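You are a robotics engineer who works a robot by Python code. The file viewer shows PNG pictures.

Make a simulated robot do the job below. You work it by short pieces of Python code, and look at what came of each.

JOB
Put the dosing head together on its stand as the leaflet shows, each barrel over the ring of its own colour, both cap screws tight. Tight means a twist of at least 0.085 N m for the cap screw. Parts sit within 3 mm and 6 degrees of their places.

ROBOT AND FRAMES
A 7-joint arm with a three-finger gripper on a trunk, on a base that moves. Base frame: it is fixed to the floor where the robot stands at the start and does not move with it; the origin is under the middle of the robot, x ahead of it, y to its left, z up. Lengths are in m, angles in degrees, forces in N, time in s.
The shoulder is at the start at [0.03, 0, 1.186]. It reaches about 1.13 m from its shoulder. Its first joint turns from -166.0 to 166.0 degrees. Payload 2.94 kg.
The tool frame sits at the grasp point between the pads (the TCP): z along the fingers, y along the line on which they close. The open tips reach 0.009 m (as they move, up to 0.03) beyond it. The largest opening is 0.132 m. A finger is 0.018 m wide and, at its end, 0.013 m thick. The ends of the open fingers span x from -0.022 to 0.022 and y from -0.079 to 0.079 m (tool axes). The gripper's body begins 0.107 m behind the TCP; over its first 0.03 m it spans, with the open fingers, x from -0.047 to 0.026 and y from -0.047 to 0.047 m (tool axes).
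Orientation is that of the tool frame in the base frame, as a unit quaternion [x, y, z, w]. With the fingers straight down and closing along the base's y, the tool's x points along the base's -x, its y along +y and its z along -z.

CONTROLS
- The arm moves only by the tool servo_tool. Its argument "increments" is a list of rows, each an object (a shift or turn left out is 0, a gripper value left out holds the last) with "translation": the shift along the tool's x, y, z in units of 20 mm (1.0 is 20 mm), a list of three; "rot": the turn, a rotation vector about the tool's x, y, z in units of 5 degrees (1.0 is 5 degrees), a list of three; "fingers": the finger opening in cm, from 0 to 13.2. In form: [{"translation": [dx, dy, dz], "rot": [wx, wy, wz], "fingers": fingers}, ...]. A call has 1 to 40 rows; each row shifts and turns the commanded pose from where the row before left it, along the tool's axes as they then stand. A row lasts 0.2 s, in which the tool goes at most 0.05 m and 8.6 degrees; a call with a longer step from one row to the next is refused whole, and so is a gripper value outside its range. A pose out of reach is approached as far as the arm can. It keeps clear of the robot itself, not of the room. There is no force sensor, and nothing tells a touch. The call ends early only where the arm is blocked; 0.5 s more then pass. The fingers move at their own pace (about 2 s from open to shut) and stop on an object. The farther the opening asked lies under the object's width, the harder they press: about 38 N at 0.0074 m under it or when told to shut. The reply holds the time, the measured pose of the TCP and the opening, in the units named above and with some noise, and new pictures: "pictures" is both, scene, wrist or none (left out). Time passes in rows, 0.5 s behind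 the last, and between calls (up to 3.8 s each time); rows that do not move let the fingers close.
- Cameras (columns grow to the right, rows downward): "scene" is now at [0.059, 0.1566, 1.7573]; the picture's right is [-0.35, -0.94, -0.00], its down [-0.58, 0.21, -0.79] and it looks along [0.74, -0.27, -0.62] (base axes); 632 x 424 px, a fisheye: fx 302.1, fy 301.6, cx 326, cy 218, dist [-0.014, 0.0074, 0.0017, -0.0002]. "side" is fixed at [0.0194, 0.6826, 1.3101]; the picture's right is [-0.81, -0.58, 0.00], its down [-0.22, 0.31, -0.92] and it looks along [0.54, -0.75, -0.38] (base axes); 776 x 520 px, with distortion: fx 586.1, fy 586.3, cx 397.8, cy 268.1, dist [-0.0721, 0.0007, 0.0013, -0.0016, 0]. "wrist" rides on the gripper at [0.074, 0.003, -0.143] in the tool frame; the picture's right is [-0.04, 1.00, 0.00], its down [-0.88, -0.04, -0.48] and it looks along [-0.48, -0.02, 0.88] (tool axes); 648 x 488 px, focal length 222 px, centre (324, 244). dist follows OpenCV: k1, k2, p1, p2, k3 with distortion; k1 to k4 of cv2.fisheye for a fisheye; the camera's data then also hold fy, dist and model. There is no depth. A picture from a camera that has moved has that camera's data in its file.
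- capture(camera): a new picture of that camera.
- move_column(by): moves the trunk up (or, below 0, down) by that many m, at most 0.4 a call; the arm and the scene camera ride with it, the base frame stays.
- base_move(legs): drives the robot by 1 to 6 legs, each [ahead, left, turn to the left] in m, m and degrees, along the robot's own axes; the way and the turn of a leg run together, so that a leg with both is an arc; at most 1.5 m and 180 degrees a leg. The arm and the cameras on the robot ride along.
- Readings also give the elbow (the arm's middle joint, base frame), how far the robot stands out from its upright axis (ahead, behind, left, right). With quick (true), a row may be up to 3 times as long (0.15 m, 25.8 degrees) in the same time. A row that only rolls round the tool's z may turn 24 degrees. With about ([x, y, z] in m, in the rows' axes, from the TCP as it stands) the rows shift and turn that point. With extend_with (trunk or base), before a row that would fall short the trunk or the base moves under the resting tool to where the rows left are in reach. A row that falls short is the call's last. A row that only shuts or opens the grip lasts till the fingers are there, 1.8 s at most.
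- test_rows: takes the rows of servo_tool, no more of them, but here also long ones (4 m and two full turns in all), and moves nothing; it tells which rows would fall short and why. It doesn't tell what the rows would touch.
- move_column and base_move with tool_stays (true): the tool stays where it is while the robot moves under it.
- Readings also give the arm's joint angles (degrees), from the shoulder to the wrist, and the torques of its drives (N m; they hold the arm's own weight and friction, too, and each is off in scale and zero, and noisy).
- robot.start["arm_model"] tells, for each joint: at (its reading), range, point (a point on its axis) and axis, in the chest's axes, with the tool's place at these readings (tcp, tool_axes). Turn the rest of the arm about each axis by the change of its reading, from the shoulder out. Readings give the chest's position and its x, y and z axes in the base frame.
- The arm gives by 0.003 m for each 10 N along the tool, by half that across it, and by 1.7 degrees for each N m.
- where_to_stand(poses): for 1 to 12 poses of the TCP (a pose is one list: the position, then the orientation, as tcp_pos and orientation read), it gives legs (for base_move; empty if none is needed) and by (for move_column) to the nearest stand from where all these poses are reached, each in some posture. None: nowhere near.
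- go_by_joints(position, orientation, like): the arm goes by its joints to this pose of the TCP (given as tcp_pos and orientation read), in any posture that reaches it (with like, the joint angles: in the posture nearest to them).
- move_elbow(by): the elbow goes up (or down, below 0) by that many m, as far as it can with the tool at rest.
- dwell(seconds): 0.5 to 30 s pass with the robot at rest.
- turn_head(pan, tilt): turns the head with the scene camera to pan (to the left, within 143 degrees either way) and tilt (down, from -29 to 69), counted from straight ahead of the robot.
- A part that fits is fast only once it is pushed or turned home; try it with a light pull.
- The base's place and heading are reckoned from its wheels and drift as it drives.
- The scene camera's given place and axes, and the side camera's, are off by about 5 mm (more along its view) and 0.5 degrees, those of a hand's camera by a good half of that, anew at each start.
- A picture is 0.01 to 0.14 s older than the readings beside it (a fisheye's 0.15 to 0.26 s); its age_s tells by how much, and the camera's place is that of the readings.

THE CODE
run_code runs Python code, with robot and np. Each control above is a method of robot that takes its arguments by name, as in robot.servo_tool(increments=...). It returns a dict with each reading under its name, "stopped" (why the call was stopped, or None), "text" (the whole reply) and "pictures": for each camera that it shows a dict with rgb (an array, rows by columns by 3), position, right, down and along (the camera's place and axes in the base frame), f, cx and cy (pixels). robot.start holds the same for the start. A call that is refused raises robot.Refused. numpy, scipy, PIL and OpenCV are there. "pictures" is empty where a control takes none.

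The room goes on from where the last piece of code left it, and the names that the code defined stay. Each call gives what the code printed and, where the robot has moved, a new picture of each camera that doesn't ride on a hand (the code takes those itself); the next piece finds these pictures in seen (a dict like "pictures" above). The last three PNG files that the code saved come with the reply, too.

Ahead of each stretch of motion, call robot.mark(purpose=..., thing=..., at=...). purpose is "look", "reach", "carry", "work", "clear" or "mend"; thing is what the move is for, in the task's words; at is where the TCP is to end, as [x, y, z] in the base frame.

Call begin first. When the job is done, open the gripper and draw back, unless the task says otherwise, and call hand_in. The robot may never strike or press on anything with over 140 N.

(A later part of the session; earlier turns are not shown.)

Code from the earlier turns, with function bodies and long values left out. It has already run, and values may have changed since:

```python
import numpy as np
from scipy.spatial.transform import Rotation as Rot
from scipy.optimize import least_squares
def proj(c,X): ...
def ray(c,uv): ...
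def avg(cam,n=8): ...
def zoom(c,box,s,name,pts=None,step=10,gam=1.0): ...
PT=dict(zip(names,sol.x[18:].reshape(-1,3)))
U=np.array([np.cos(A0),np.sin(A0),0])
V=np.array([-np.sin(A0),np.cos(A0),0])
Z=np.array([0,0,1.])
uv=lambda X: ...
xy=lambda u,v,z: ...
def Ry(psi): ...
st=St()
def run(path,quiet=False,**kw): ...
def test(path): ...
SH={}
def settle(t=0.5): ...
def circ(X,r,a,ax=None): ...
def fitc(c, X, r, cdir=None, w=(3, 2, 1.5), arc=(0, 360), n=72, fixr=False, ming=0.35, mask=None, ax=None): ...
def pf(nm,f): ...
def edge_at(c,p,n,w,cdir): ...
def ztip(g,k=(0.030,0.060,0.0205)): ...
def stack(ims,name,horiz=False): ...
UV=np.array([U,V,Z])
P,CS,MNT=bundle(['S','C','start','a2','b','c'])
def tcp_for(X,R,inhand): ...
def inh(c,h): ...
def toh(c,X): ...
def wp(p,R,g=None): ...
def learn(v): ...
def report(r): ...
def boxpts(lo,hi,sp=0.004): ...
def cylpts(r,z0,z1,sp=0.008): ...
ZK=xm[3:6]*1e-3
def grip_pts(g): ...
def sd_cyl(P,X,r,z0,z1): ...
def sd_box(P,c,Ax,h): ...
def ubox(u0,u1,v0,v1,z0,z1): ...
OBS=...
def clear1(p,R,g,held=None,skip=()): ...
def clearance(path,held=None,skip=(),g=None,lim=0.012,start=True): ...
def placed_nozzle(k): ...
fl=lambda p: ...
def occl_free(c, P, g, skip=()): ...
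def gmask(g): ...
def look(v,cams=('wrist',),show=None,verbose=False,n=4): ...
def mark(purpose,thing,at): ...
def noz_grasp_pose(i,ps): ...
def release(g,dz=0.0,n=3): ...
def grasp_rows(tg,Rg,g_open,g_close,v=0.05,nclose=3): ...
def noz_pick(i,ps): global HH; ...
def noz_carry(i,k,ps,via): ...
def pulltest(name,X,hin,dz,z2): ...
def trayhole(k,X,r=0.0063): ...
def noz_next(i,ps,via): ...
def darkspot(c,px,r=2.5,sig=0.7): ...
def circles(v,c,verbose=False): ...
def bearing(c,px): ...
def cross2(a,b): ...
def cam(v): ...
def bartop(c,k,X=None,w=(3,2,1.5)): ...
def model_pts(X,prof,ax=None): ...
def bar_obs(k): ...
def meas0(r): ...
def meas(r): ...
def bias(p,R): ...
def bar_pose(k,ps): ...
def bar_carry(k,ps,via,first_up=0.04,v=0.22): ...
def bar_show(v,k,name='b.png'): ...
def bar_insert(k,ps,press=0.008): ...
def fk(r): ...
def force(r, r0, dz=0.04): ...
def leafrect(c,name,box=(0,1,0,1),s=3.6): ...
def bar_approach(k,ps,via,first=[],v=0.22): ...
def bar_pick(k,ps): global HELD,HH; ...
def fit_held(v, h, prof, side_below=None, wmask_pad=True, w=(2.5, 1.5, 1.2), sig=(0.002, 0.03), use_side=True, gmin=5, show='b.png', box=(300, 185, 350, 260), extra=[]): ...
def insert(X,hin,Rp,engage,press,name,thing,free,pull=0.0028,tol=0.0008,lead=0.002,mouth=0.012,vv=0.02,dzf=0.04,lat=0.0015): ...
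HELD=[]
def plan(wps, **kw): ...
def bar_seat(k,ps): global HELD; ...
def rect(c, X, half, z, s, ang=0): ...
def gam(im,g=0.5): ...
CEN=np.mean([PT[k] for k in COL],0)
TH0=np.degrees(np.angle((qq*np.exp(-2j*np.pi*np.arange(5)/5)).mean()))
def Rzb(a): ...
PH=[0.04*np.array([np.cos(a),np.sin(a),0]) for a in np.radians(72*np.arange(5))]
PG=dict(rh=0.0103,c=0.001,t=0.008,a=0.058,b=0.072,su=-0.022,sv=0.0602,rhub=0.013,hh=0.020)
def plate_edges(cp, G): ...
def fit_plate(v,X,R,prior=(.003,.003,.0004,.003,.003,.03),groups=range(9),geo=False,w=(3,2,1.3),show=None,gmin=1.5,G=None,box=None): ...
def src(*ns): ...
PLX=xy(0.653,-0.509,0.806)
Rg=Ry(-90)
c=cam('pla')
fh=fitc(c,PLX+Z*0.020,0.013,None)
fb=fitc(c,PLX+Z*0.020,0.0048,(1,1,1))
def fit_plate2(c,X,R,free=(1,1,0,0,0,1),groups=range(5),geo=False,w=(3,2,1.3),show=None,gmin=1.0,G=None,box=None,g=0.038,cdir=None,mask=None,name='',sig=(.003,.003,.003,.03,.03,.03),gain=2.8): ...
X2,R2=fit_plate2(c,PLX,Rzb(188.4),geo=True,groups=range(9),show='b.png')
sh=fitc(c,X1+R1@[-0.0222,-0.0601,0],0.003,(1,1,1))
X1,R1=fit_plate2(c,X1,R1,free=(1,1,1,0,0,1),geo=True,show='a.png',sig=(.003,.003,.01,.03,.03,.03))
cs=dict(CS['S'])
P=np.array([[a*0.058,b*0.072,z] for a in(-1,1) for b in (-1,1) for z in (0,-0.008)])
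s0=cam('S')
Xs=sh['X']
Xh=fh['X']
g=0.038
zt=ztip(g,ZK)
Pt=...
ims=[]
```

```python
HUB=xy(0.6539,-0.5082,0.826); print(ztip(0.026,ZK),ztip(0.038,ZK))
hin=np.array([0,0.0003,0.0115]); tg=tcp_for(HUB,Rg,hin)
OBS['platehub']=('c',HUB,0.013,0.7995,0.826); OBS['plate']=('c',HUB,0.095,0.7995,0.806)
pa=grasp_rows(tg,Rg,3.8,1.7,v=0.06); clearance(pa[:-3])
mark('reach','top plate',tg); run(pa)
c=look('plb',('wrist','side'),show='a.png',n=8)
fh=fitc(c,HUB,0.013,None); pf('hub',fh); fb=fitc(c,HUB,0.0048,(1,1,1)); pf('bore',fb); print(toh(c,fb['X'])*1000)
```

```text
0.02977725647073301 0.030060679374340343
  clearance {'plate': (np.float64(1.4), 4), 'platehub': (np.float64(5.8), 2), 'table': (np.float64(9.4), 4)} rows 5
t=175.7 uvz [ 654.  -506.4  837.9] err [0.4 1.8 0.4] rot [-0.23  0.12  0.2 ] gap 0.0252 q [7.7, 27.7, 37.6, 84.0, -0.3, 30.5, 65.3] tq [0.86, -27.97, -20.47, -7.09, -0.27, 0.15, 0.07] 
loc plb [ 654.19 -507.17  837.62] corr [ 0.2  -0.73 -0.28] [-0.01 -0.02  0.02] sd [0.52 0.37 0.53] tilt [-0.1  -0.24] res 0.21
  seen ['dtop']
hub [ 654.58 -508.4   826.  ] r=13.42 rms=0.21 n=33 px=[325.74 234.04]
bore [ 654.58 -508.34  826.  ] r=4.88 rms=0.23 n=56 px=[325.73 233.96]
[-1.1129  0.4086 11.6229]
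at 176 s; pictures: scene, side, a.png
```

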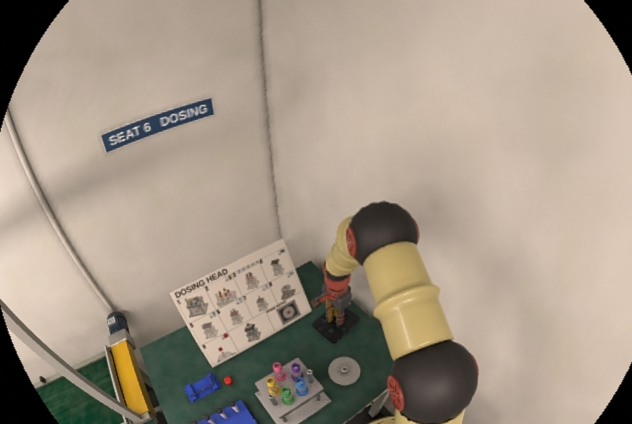

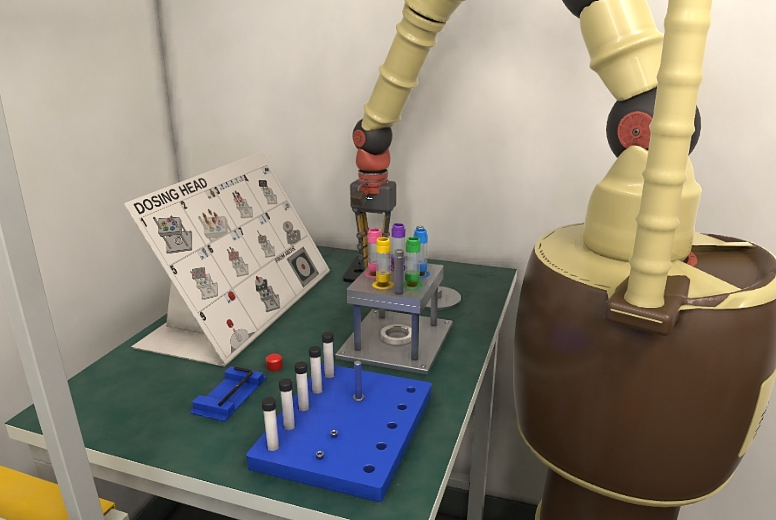

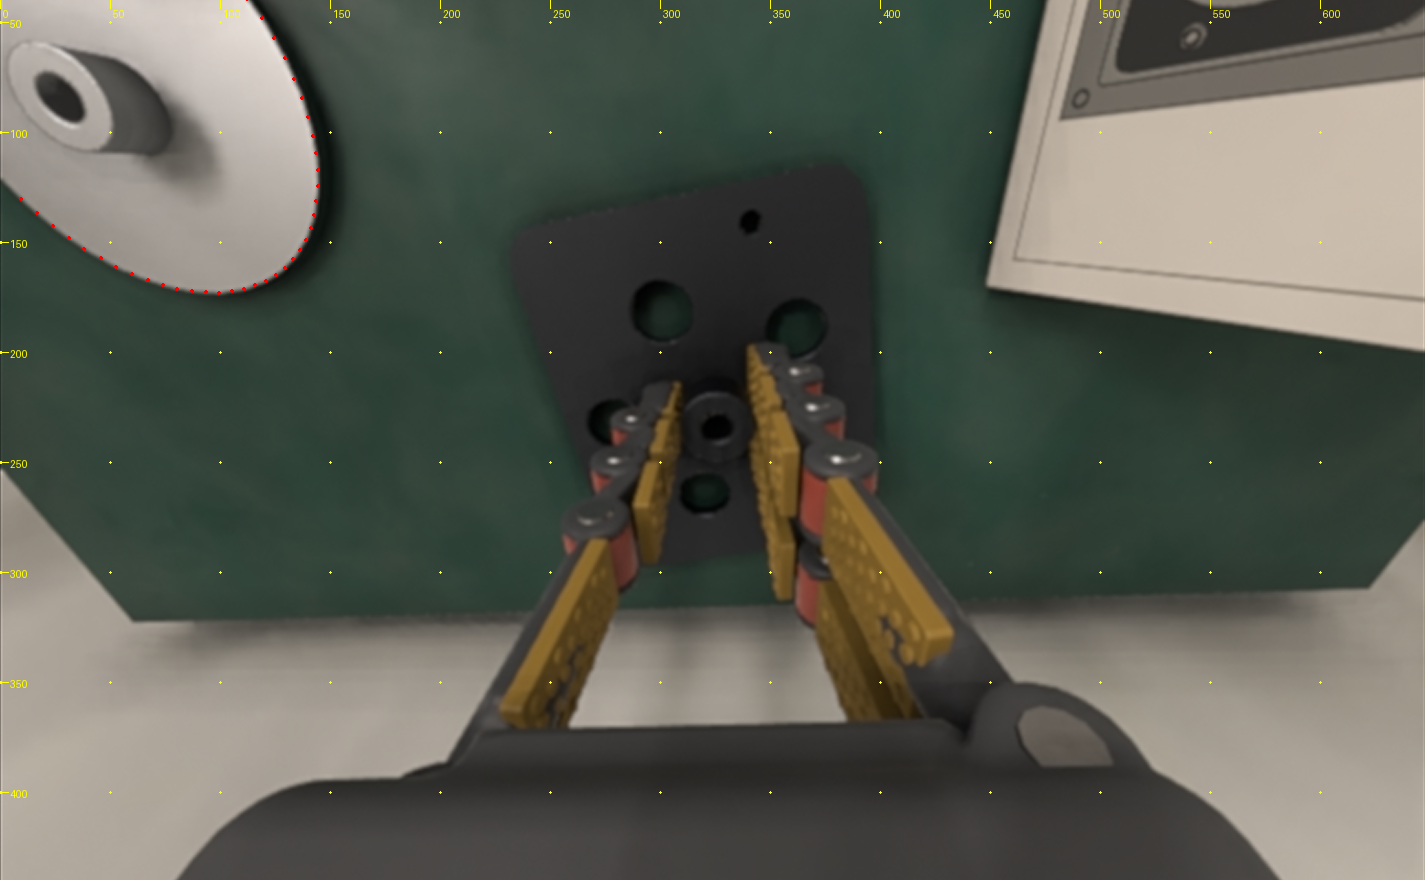

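```python
Xc=fb['X']*[1,1,0]+Z*0.806
sh=fitc(c,Xc+Rzb(188.6)@[-0.0222,-0.0601,0],0.003,(1,1,1)); pf('screwhole',sh); rel=uv(sh['X']-Xc); ang=np.degrees(np.arctan2(rel[1],rel[0]))+110.27; print(rel*1000,np.hypot(*rel[:2])*1000,ang)
X1,R1=fit_plate2(c,Xc,Rzb(188.6),geo=True,groups=range(5,9),g=0.0252)
X1,R1=fit_plate2(c,Xc,Rzb(188.6),geo=True,G=dict(PG,rh=0.0112,t=0.0021),g=0.0252,show='a.png')
HP=toh(c,Xc); HR=c['tR'].T@Rzb(188.55); print(HP*1000,HR)
heldP=boxpts((-.058,-.072,-.008),(.058,.072,0),.006)@HR.T+HP
def plate_tcp(X,R): Rt=R@HR.T; return X-Rt@HP,Rt
PLT=CEN*[1,1,0]+Z*1.0024; tp,Rt=plate_tcp(PLT,Rzb(TH0)); print(uv(tp)*1000, np.degrees(np.arctan2(-Rt[:,0]@V,-Rt[:,0]@U)),np.degrees(uv(Rt[:,2])))
for k in ('plate','platehub'): OBS.pop(k,None)
p0=st.p+bias(st.p,st.R)[:3]
pa=plan([(st.p+Z*0.05,None,None),wp(xy(0.635,-0.46,0.99),Ry(-45)),wp(xy(0.59,-0.37,1.07),Ry(15)),wp(tp+Z*0.045,Ry(75)),wp(tp+Z*0.019,Rt)],v=0.2,w=60,blend=0.025)
clearance(pa,held=heldP,g=0.0252,lim=0.04); test(pa)
```

```text
screwhole [ 667.19 -445.8   806.  ] r=3.21 rms=0.19 n=61 px=[340.69 140.38]
[12.6117 62.5394  0.    ] 63.79835644531716 188.8686203107727
 plate [ 654.22 -510.11  806.  ] angle -171.74 tilt [0. 0.] geo [0.   0.81 1.27] n [ 0  0  0  0  0 23 25 14 36] rms 0.45
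numpy/_core/fromnumeric.py:3860: RuntimeWarning: Mean of empty slice.
  return _methods._mean(a, axis=axis, dtype=dtype,
numpy/_core/_methods.py:144: RuntimeWarning: invalid value encountered in scalar divide
  ret = ret.dtype.type(ret / rcount)
 plate [ 654.58 -508.34  806.  ] angle -171.40 tilt [0. 0.] geo [0. 0. 0.] n [] rms nan
Traceback (most recent call last):
  File "code81", line 5, in <module>
    X1,R1=fit_plate2(c,Xc,Rzb(188.6),geo=True,G=dict(PG,rh=0.0112,t=0.0021),g=0.0252,show='a.png')
          ~~~~~~~~~~^^^^^^^^^^^^^^^^^^^^^^^^^^^^^^^^^^^^^^^^^^^^^^^^^^^^^^^^^^^^^^^^^^^^^^^^^^^^^^
  File "code77", line 24, in fit_plate2
    lo=np.int32(e.min(0)-8); hi=np.int32(e.max(0)+8); Pd=P+Nn*np.where(K<5,x[6],np.where(K<7,x[7],x[8]))[:,None]
                ~~~~~^^^
ValueError: zero-size array to reduction operation minimum which has no identity
at 176 s; pictures: none, as the robot has not moved
```

```python
HP=toh(c,Xc); HR=c['tR'].T@Rzb(188.5); print(HP*1000,HR)
heldP=boxpts((-.058,-.072,-.008),(.058,.072,0),.006)@HR.T+HP
def plate_tcp(X,R): Rt=R@HR.T; return X-Rt@HP,Rt
PLT=CEN*[1,1,0]+Z*1.0024; tp,Rt=plate_tcp(PLT,Rzb(TH0)); print(uv(tp)*1000, np.degrees(np.arctan2(-Rt[:,0]@V,-Rt[:,0]@U)),np.degrees(uv(Rt[:,2])))
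for k in ('plate','platehub'): OBS.pop(k,None)
pa=plan([(st.p+Z*0.05,None,None),wp(xy(0.635,-0.46,0.99),Ry(-45)),wp(xy(0.59,-0.37,1.07),Ry(15)),wp(tp+Z*0.045,Ry(75)),wp(tp+Z*0.019,Rt)],v=0.2,w=40,blend=0.025)
clearance(pa,held=heldP,g=0.0252,lim=0.04); test(pa)
```

```text
[-1.0282  0.4433 31.6227] [[-0.1439 -0.9896 -0.0042]
 [-0.9896  0.144  -0.0017]
 [ 0.0023  0.0039 -1.    ]]
[ 504.8357 -219.2565 1034.0188] 81.85351225295253 [  0.1328   0.2261 -57.2952]
  clearance {'table': (np.float64(4.4), 0), 'bnhy': (np.float64(12.1), 24), 'bnhp': (np.float64(12.1), 24), 'bnhg': (np.float64(12.1), 24), 'bnhv': (np.float64(12.1), 24), 'bnhb': (np.float64(12.1), 24), 'postL': (np.float64(18.9), 24), 'postR': (np.float64(18.9), 24), 'bhy': (np.float64(20.1), 24), 'bhp': (np.float64(20.1), 24), 'bhg': (np.float64(20.1), 24), 'bhv': (np.float64(20.1), 24), 'bhb': (np.float64(20.1), 24), 'leaflet': (np.float64(34.8), 0), 'lbase': (np.float64(38.4), 0)} rows 25
every row is in reach
at 176 s; pictures: scene, side
```

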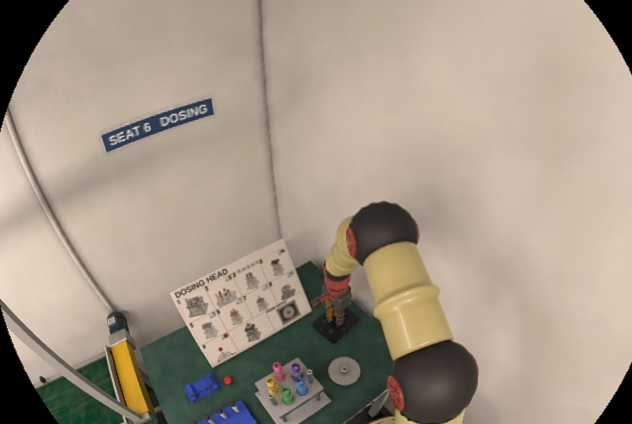

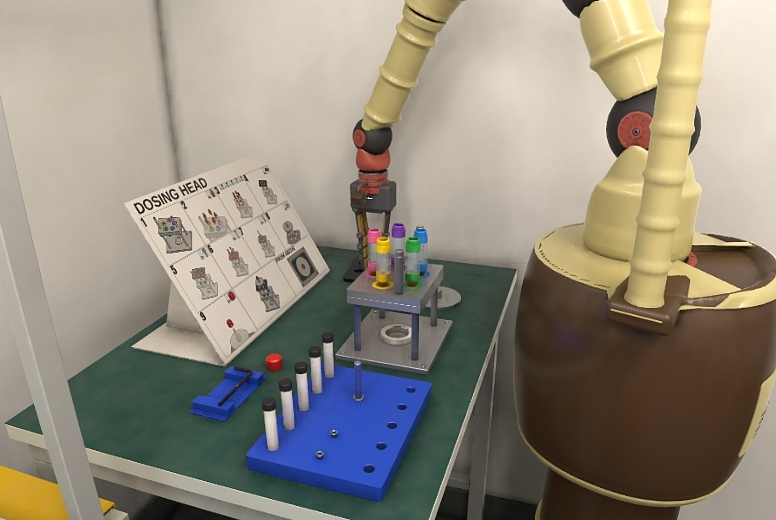

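```python
mark('carry','top plate',tp); run(pa); settle()
HELD[:]=[boxpts((-.06,-.074,-.008),(.06,.074,0),1)@HR.T+HP]
c=look('plc',('wrist','side'),show='a.png',n=8,verbose=True)
cs=dict(CS['S']); cs['rgb']=SH['plc']['side']['rgb']
Xp,Rp=inh(c,HP),c['tR']@HR; print(uv(Xp-PLT)*1000,np.degrees(np.arctan2(Rp[:,0]@V,Rp[:,0]@U)),np.degrees(uv(Rp[:,2])[:2]))
zoom(cs,(335,180,460,300),11,'b.png',pts=proj(cs,Xp+P@Rp.T),gam=0.7)
```

```text
t=181.7 uvz [ 503.9 -219.  1053.4] err [-0.9  0.3  0.4] rot [-0.03  0.25 -0.06] gap 0.0252 q [-23.9, -13.6, 34.0, 117.3, 0.2, 42.0, -75.1] tq [0.2, -14.91, -19.12, -10.77, -0.1, -0.24, 0.1] 
t=182.2 uvz [ 503.8 -218.9 1053.4] err [-1.   0.4  0.4] rot [-0.03  0.25 -0.06] gap 0.0252 q [-24.0, -13.6, 34.0, 117.3, 0.2, 42.0, -75.0] tq [-0.06, -14.42, -19.09, -10.77, -0.11, -0.1, 0.06] 
dtop [ 484.77 -408.57  804.33] r=52.70 rms=0.10 n=42 px=[312.34  19.1 ]
loc plc [ 503.97 -219.21 1053.49] corr [ 0.12 -0.36  0.09] [-0.04 -0.01  0.01] sd [0.46 0.5  0.6 ] tilt [-0.11  0.16] res 0.25
  seen ['dtop']
[-1.0037  0.0063 19.4732] 0.07406588054394636 [0.2453 0.0685]
at 182 s; pictures: scene, side, a.png, b.png
```

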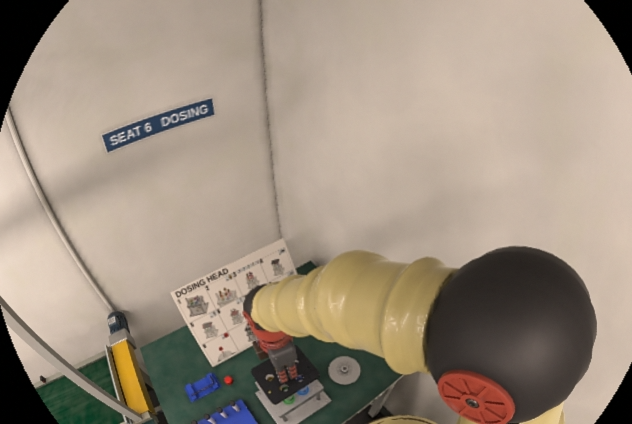

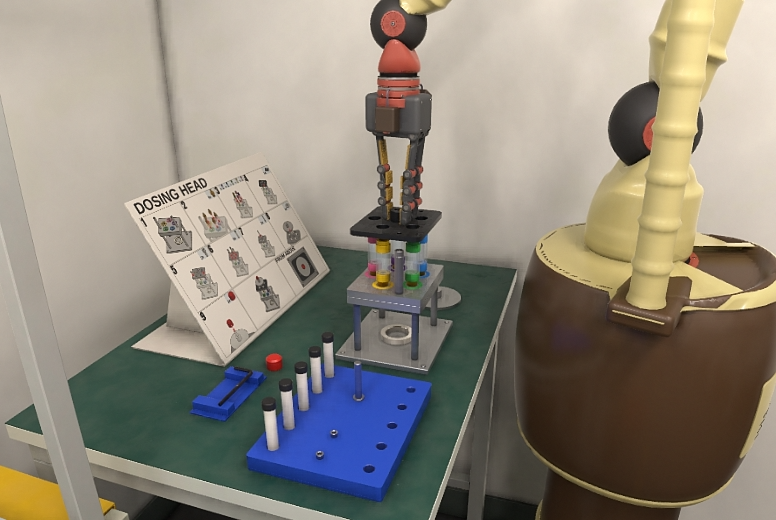

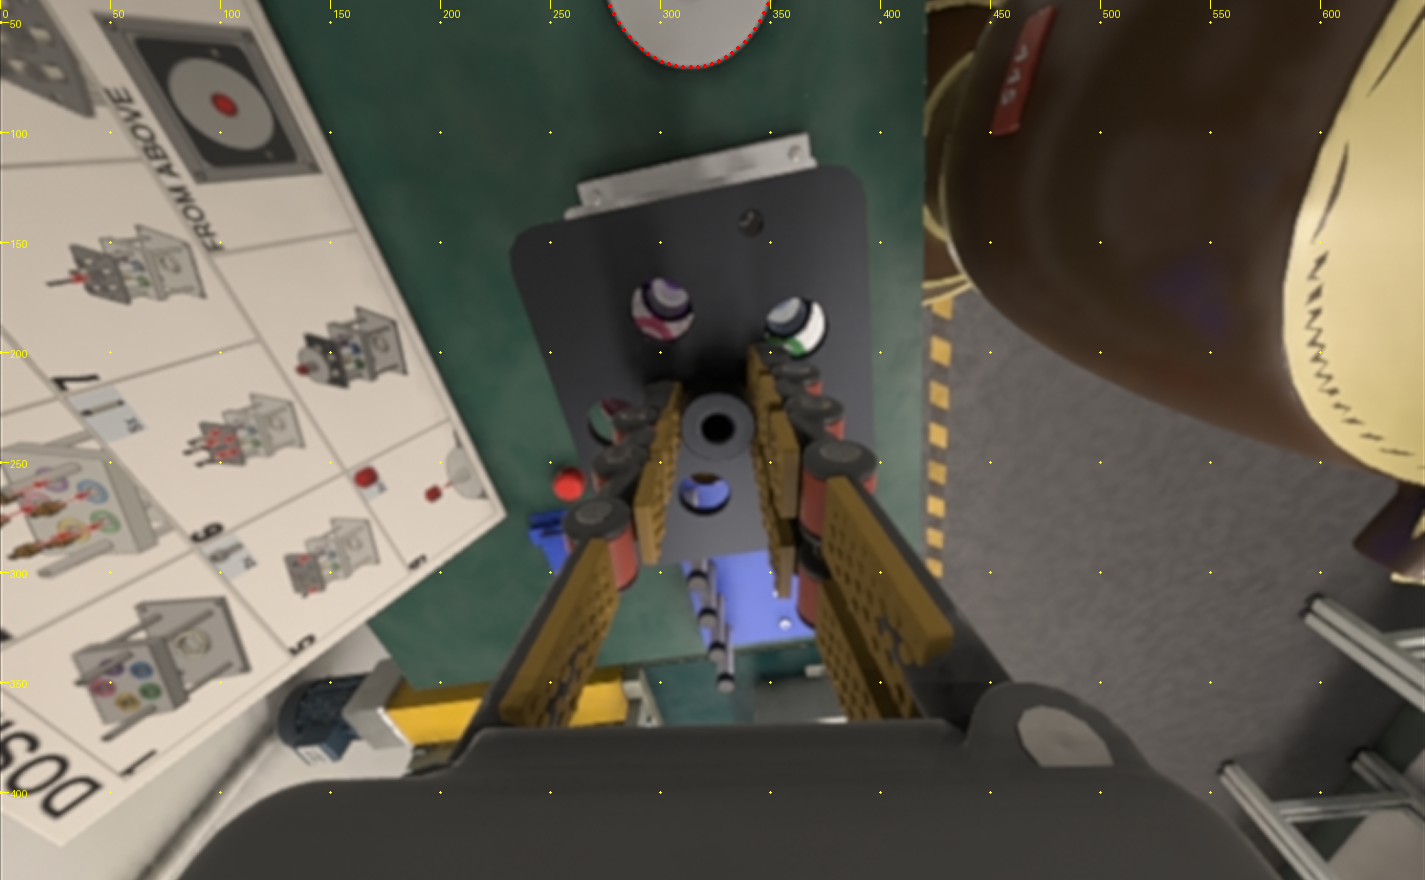

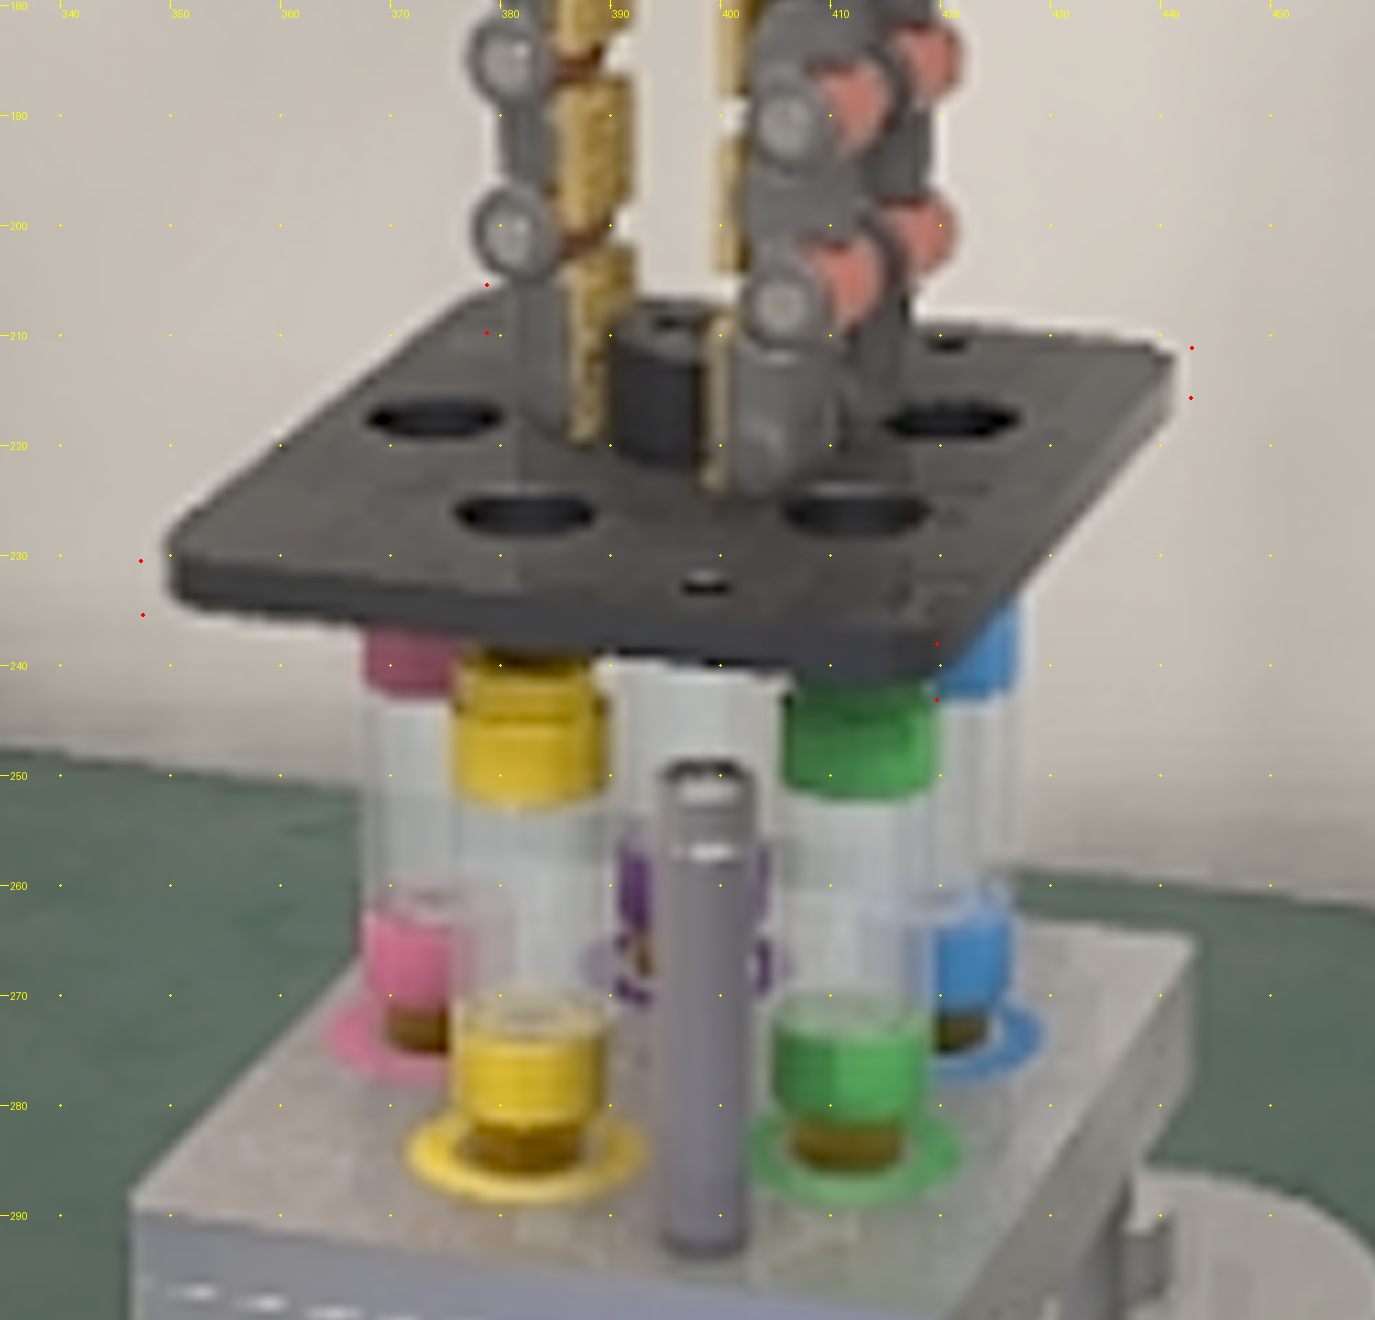

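```python
c2=dict(c); c2['rgb']=(255*(c['rgb']/255.)**0.6).astype(np.uint8)
a_=np.radians(np.arange(0,360,12.))
pts=[circ(PT[k]*[1,1,0]+Z*1.0013,r_,a_) for k in ('hv','hb') for r_ in (0.007,)]+[circ(PT['postR'],0.003,a_[::3])]
pts+=[circ(Xp+Rp@h,0.0112,a_) for h in PH]+[circ(Xp+Rp@[-.0222,-.0601,0],0.003,a_[::3])]
zoom(c2,(275,95,385,205),12,'a.png',pts=proj(c,np.concatenate(pts)))
zoom(c2,(275,95,385,205),12,'b.png')
print({k:np.round(uv(PT[k])*1000,1) for k in ('b1','b3','b4','d1','d2','d3','d4','lf1','lf2','lf3','lf4')})
```

```text
{'b1': array([ 582.8, -126.5,  810.3]), 'b3': array([ 424.9, -309. ,  807.1]), 'b4': array([ 424.2, -127.5,  808.1]), 'd1': array([ 565. , -143.6,  923.4]), 'd2': array([ 567.6, -293. ,  922. ]), 'd3': array([ 443.9, -295.6,  921.9]), 'd4': array([ 442.7, -143.4,  923.5]), 'lf1': array([744.8, -47.6, 801.5]), 'lf2': array([ 745.2, -470.4,  804.1]), 'lf3': array([ 892.2, -462.9, 1064.5]), 'lf4': array([ 895.1,  -50.3, 1062.9])}
at 182 s; pictures: a.png, b.png
```

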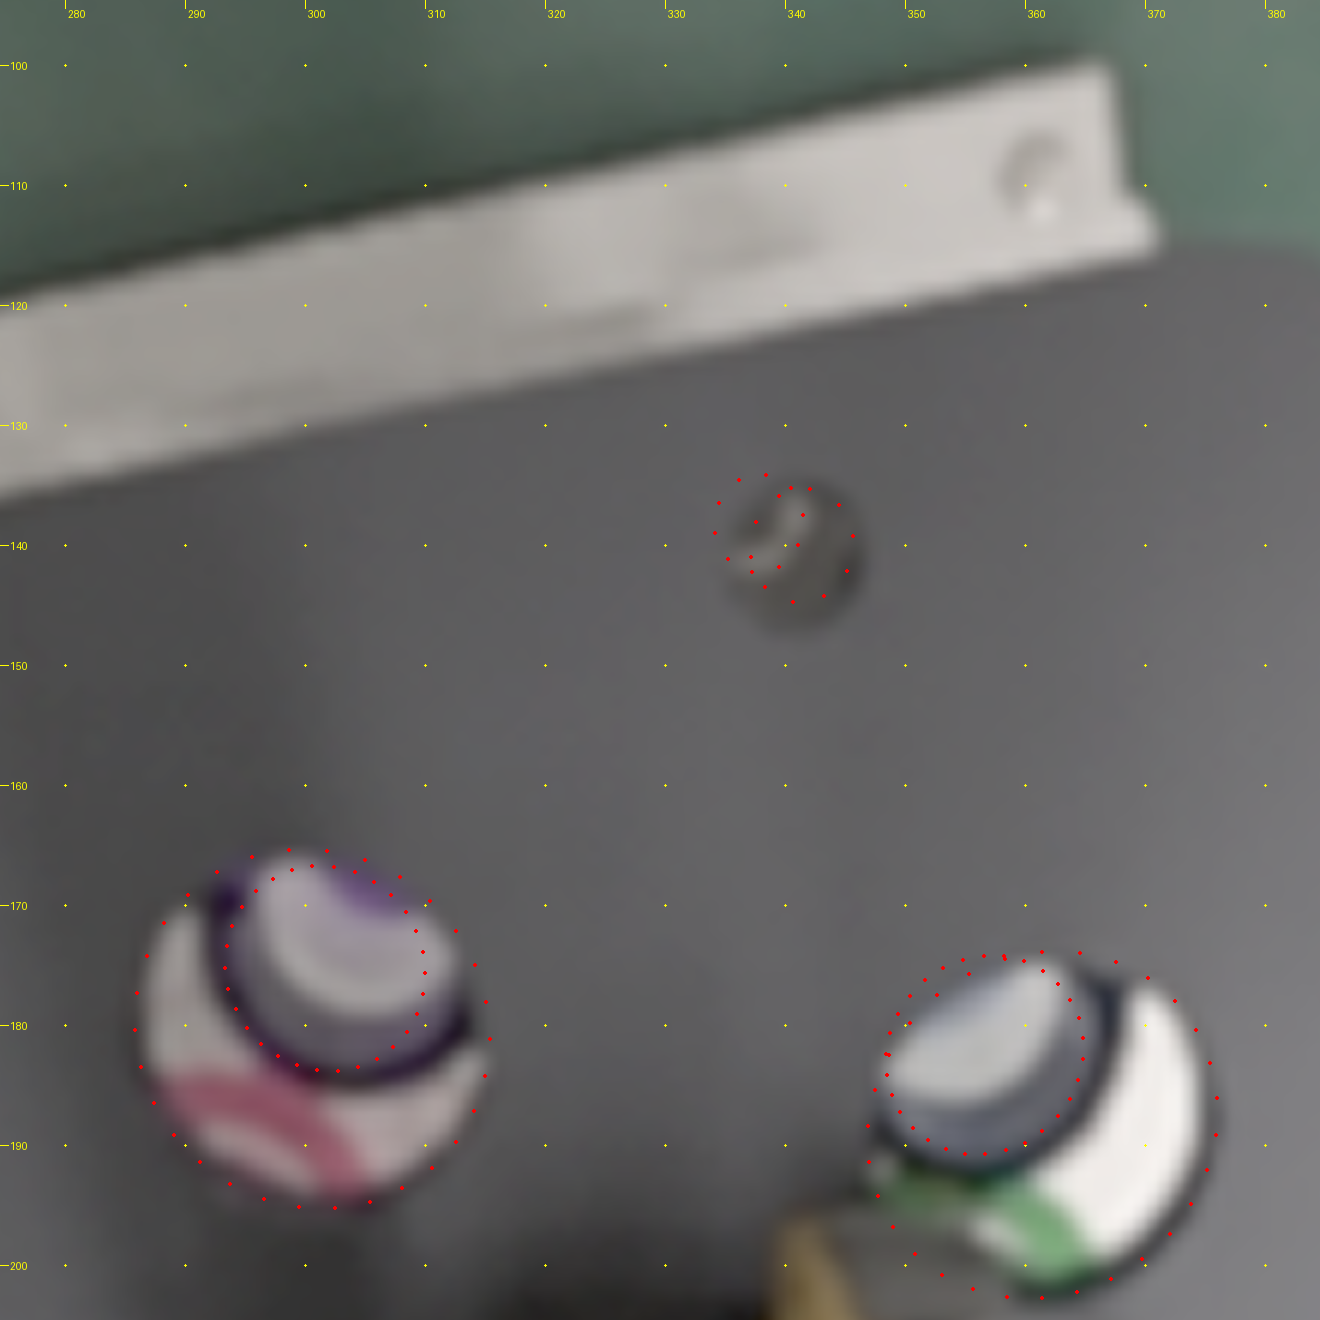

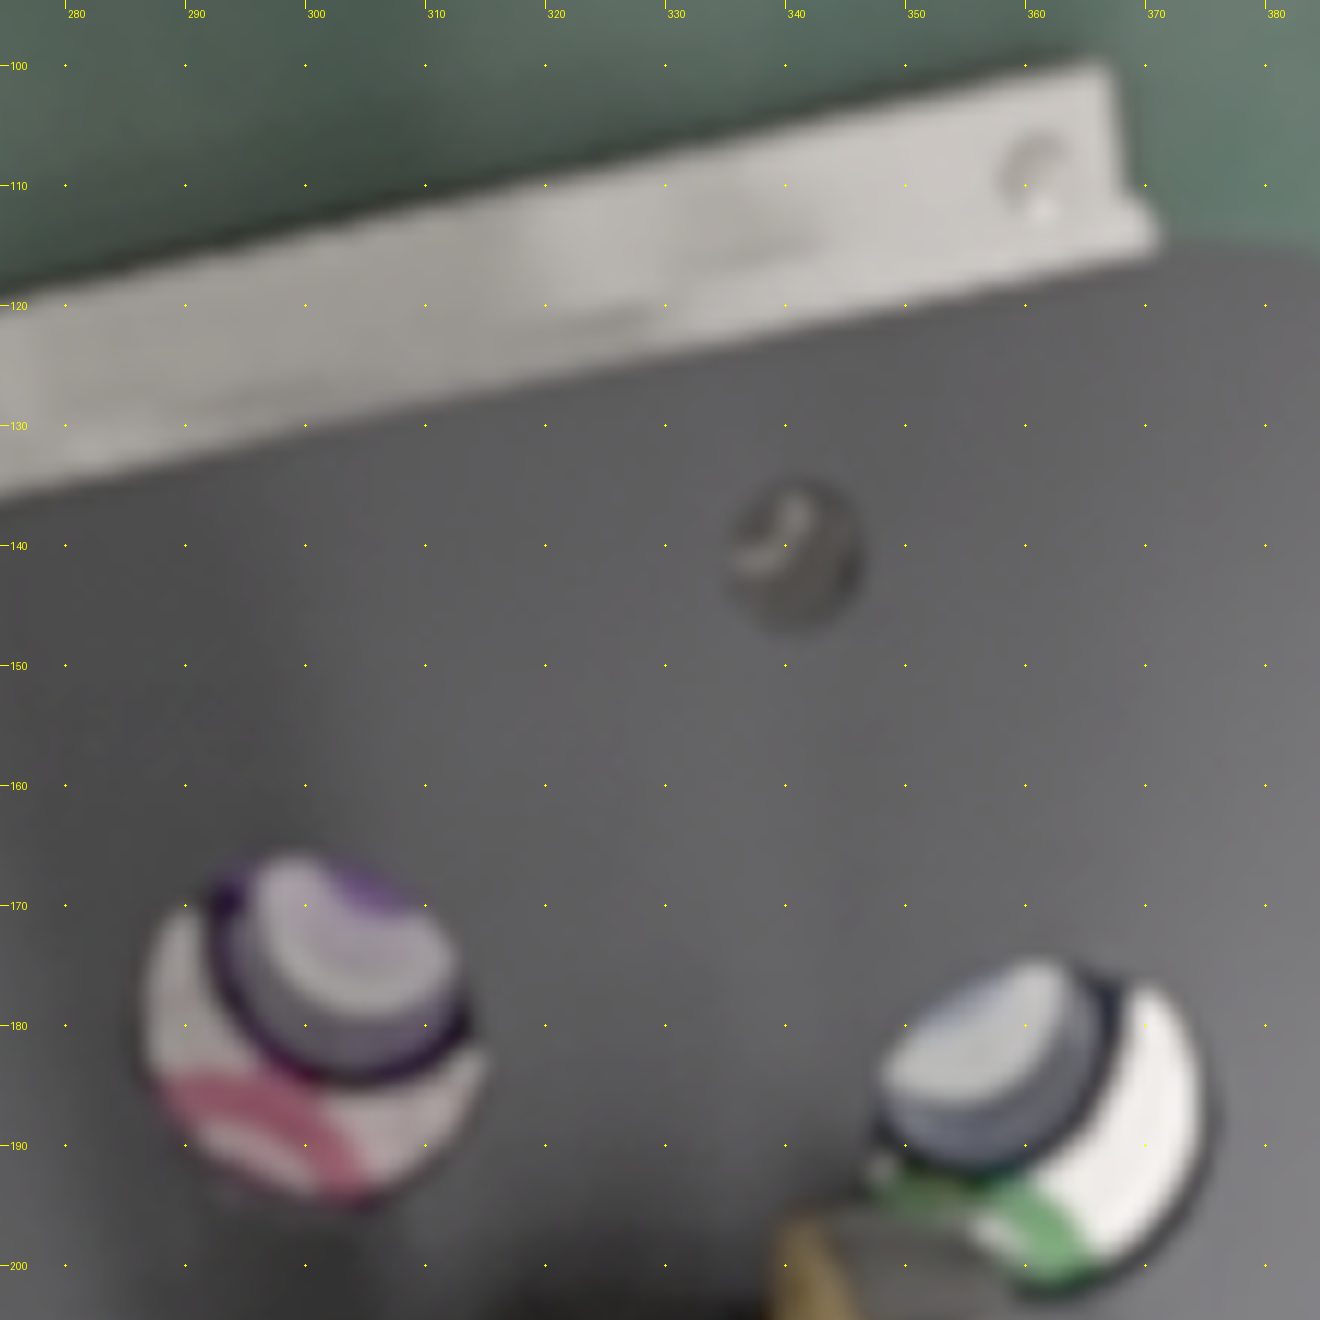

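```python
learn('plc')
def rel_cmd(v,p,R):
    # command for a true pose near view v, from the offset seen there
    c=CS[v]; p0,R0,_=SH[v]['cmd']; return p0+(p-c['tp']),R@c['tR'].T@R0
tp,Rt=plate_tcp(PLT,Rzb(TH0))
q1,Q1,_=wp(tp+Z*0.010,Rt); q2,Q2=rel_cmd('plc',tp+Z*0.010,Rt); print(uv(q1-q2)*1000,np.degrees(Rot.from_matrix(Q1@Q2.T).as_rotvec()))
qa=(q1+q2)/2
mark('carry','top plate',tp); run(plan([(qa,Q1,None),(qa-Z*0.007,Q1,None)],v=0.02,blend=0.002))
c=look('pld1',('wrist','side'),n=8)
def platerep(v,name='a.png'):
    c=cam(v); Xp,Rp=inh(c,HP),c['tR']@HR; print('plate - place',uv(Xp-PLT)*1000,'ang %.2f'%np.degrees(np.arctan2(Rp[:,0]@V,Rp[:,0]@U)),np.degrees(uv(Rp[:,2])[:2]),'force',force(SH[v]['r'],SH['plc']['r']))
    cs=dict(CS['S']); cs['rgb']=SH[v]['side']['rgb']
    pts=[circ(PT[k]*[1,1,0]+Z*1.0013,r_,a_) for k in ('hv','hb') for r_ in (0.007,)]+[circ(PT['postR'],0.003,a_[::3])]
    pts+=[circ(Xp+Rp@h,0.0112,a_) for h in PH]+[circ(Xp+Rp@[-.0222,-.0601,0],0.003,a_[::3])]
    stack([zoom(c,(275,115,385,215),8,None,pts=proj(c,np.concatenate(pts)),gam=0.6),zoom(cs,(340,200,450,300),8,None,gam=0.7)],name,True)
platerep('pld1')
```

```text
off [-0.5   1.75  0.3 ] [-0.19  0.25  0.31] pred [ 0.38  1.71 -0.16]
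[-0.1286 -0.0115  0.0722] [-0.0187  0.0294 -0.0085]
t=183.9 uvz [ 505.9 -219.5 1036.5] err [ 1.  -0.3 -0.5] rot [ 0.21 -0.14 -0.14] gap 0.0252 q [-23.7, -12.4, 35.3, 117.2, 0.6, 39.5, -75.6] tq [-0.24, -14.64, -19.21, -10.96, -0.17, -0.25, 0.11] 
loc pld1 [ 505.81 -219.68 1036.55] corr [-0.13 -0.17  0.05] [-0.02  0.01 -0.01] sd [0.5  0.48 0.59] tilt [0.26 0.42] res 0.23
  seen ['dtop']
plate - place [ 1.0476 -0.3165  2.5381] ang -0.02 [-0.1217 -0.1951] force [-0.5  0.1  0.1]
at 184 s; pictures: scene, side, a.png
```

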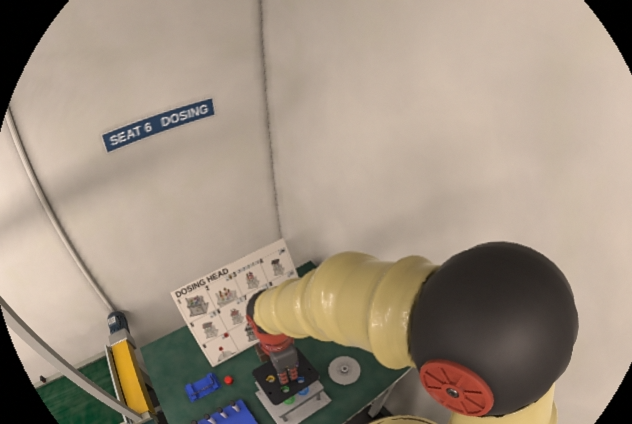

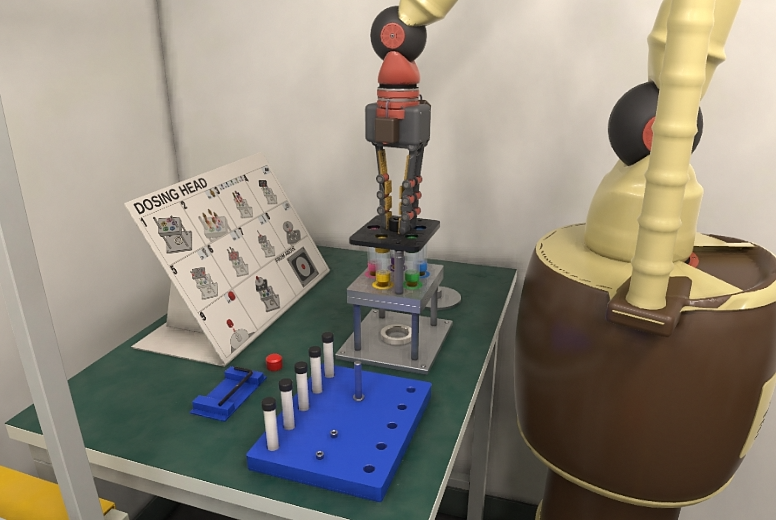

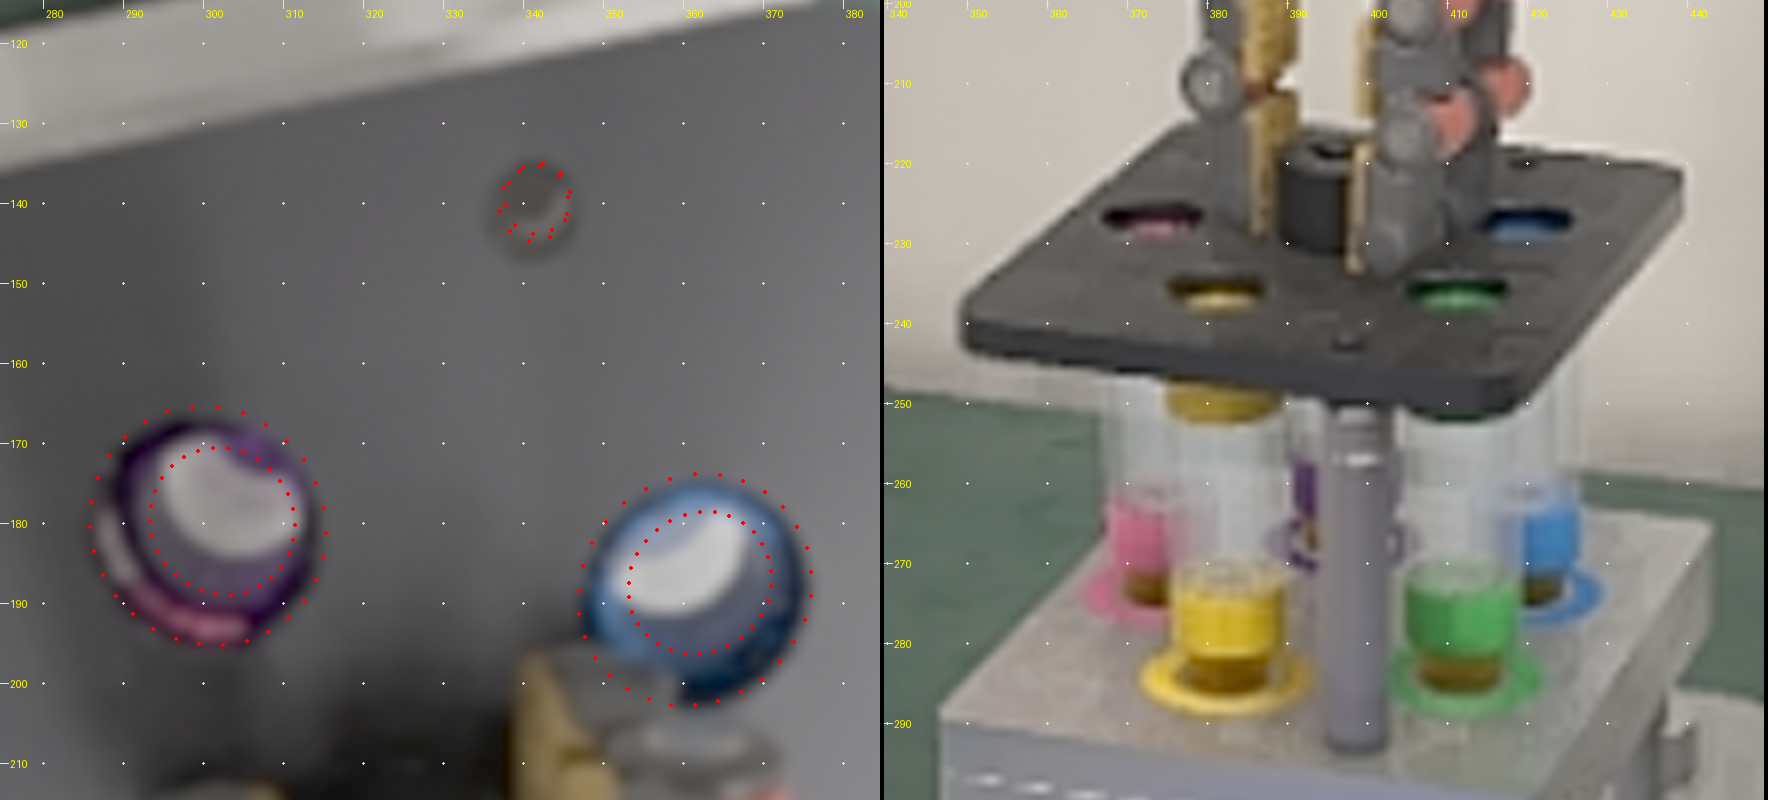

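```python
stack([zoom(cam(v),(278,158,323,203),16,None,gam=0.55) for v in ('plc','pld1')],'a.png',True)
stack([zoom(cam(v),(340,166,385,211),16,None,gam=0.55) for v in ('plc','pld1')],'b.png',True)
sc=avg('scene',8); zoom(sc,(245,340,335,420),14,'c.png',gam=0.7)
```

```text
at 184 s; pictures: a.png, b.png, c.png
```

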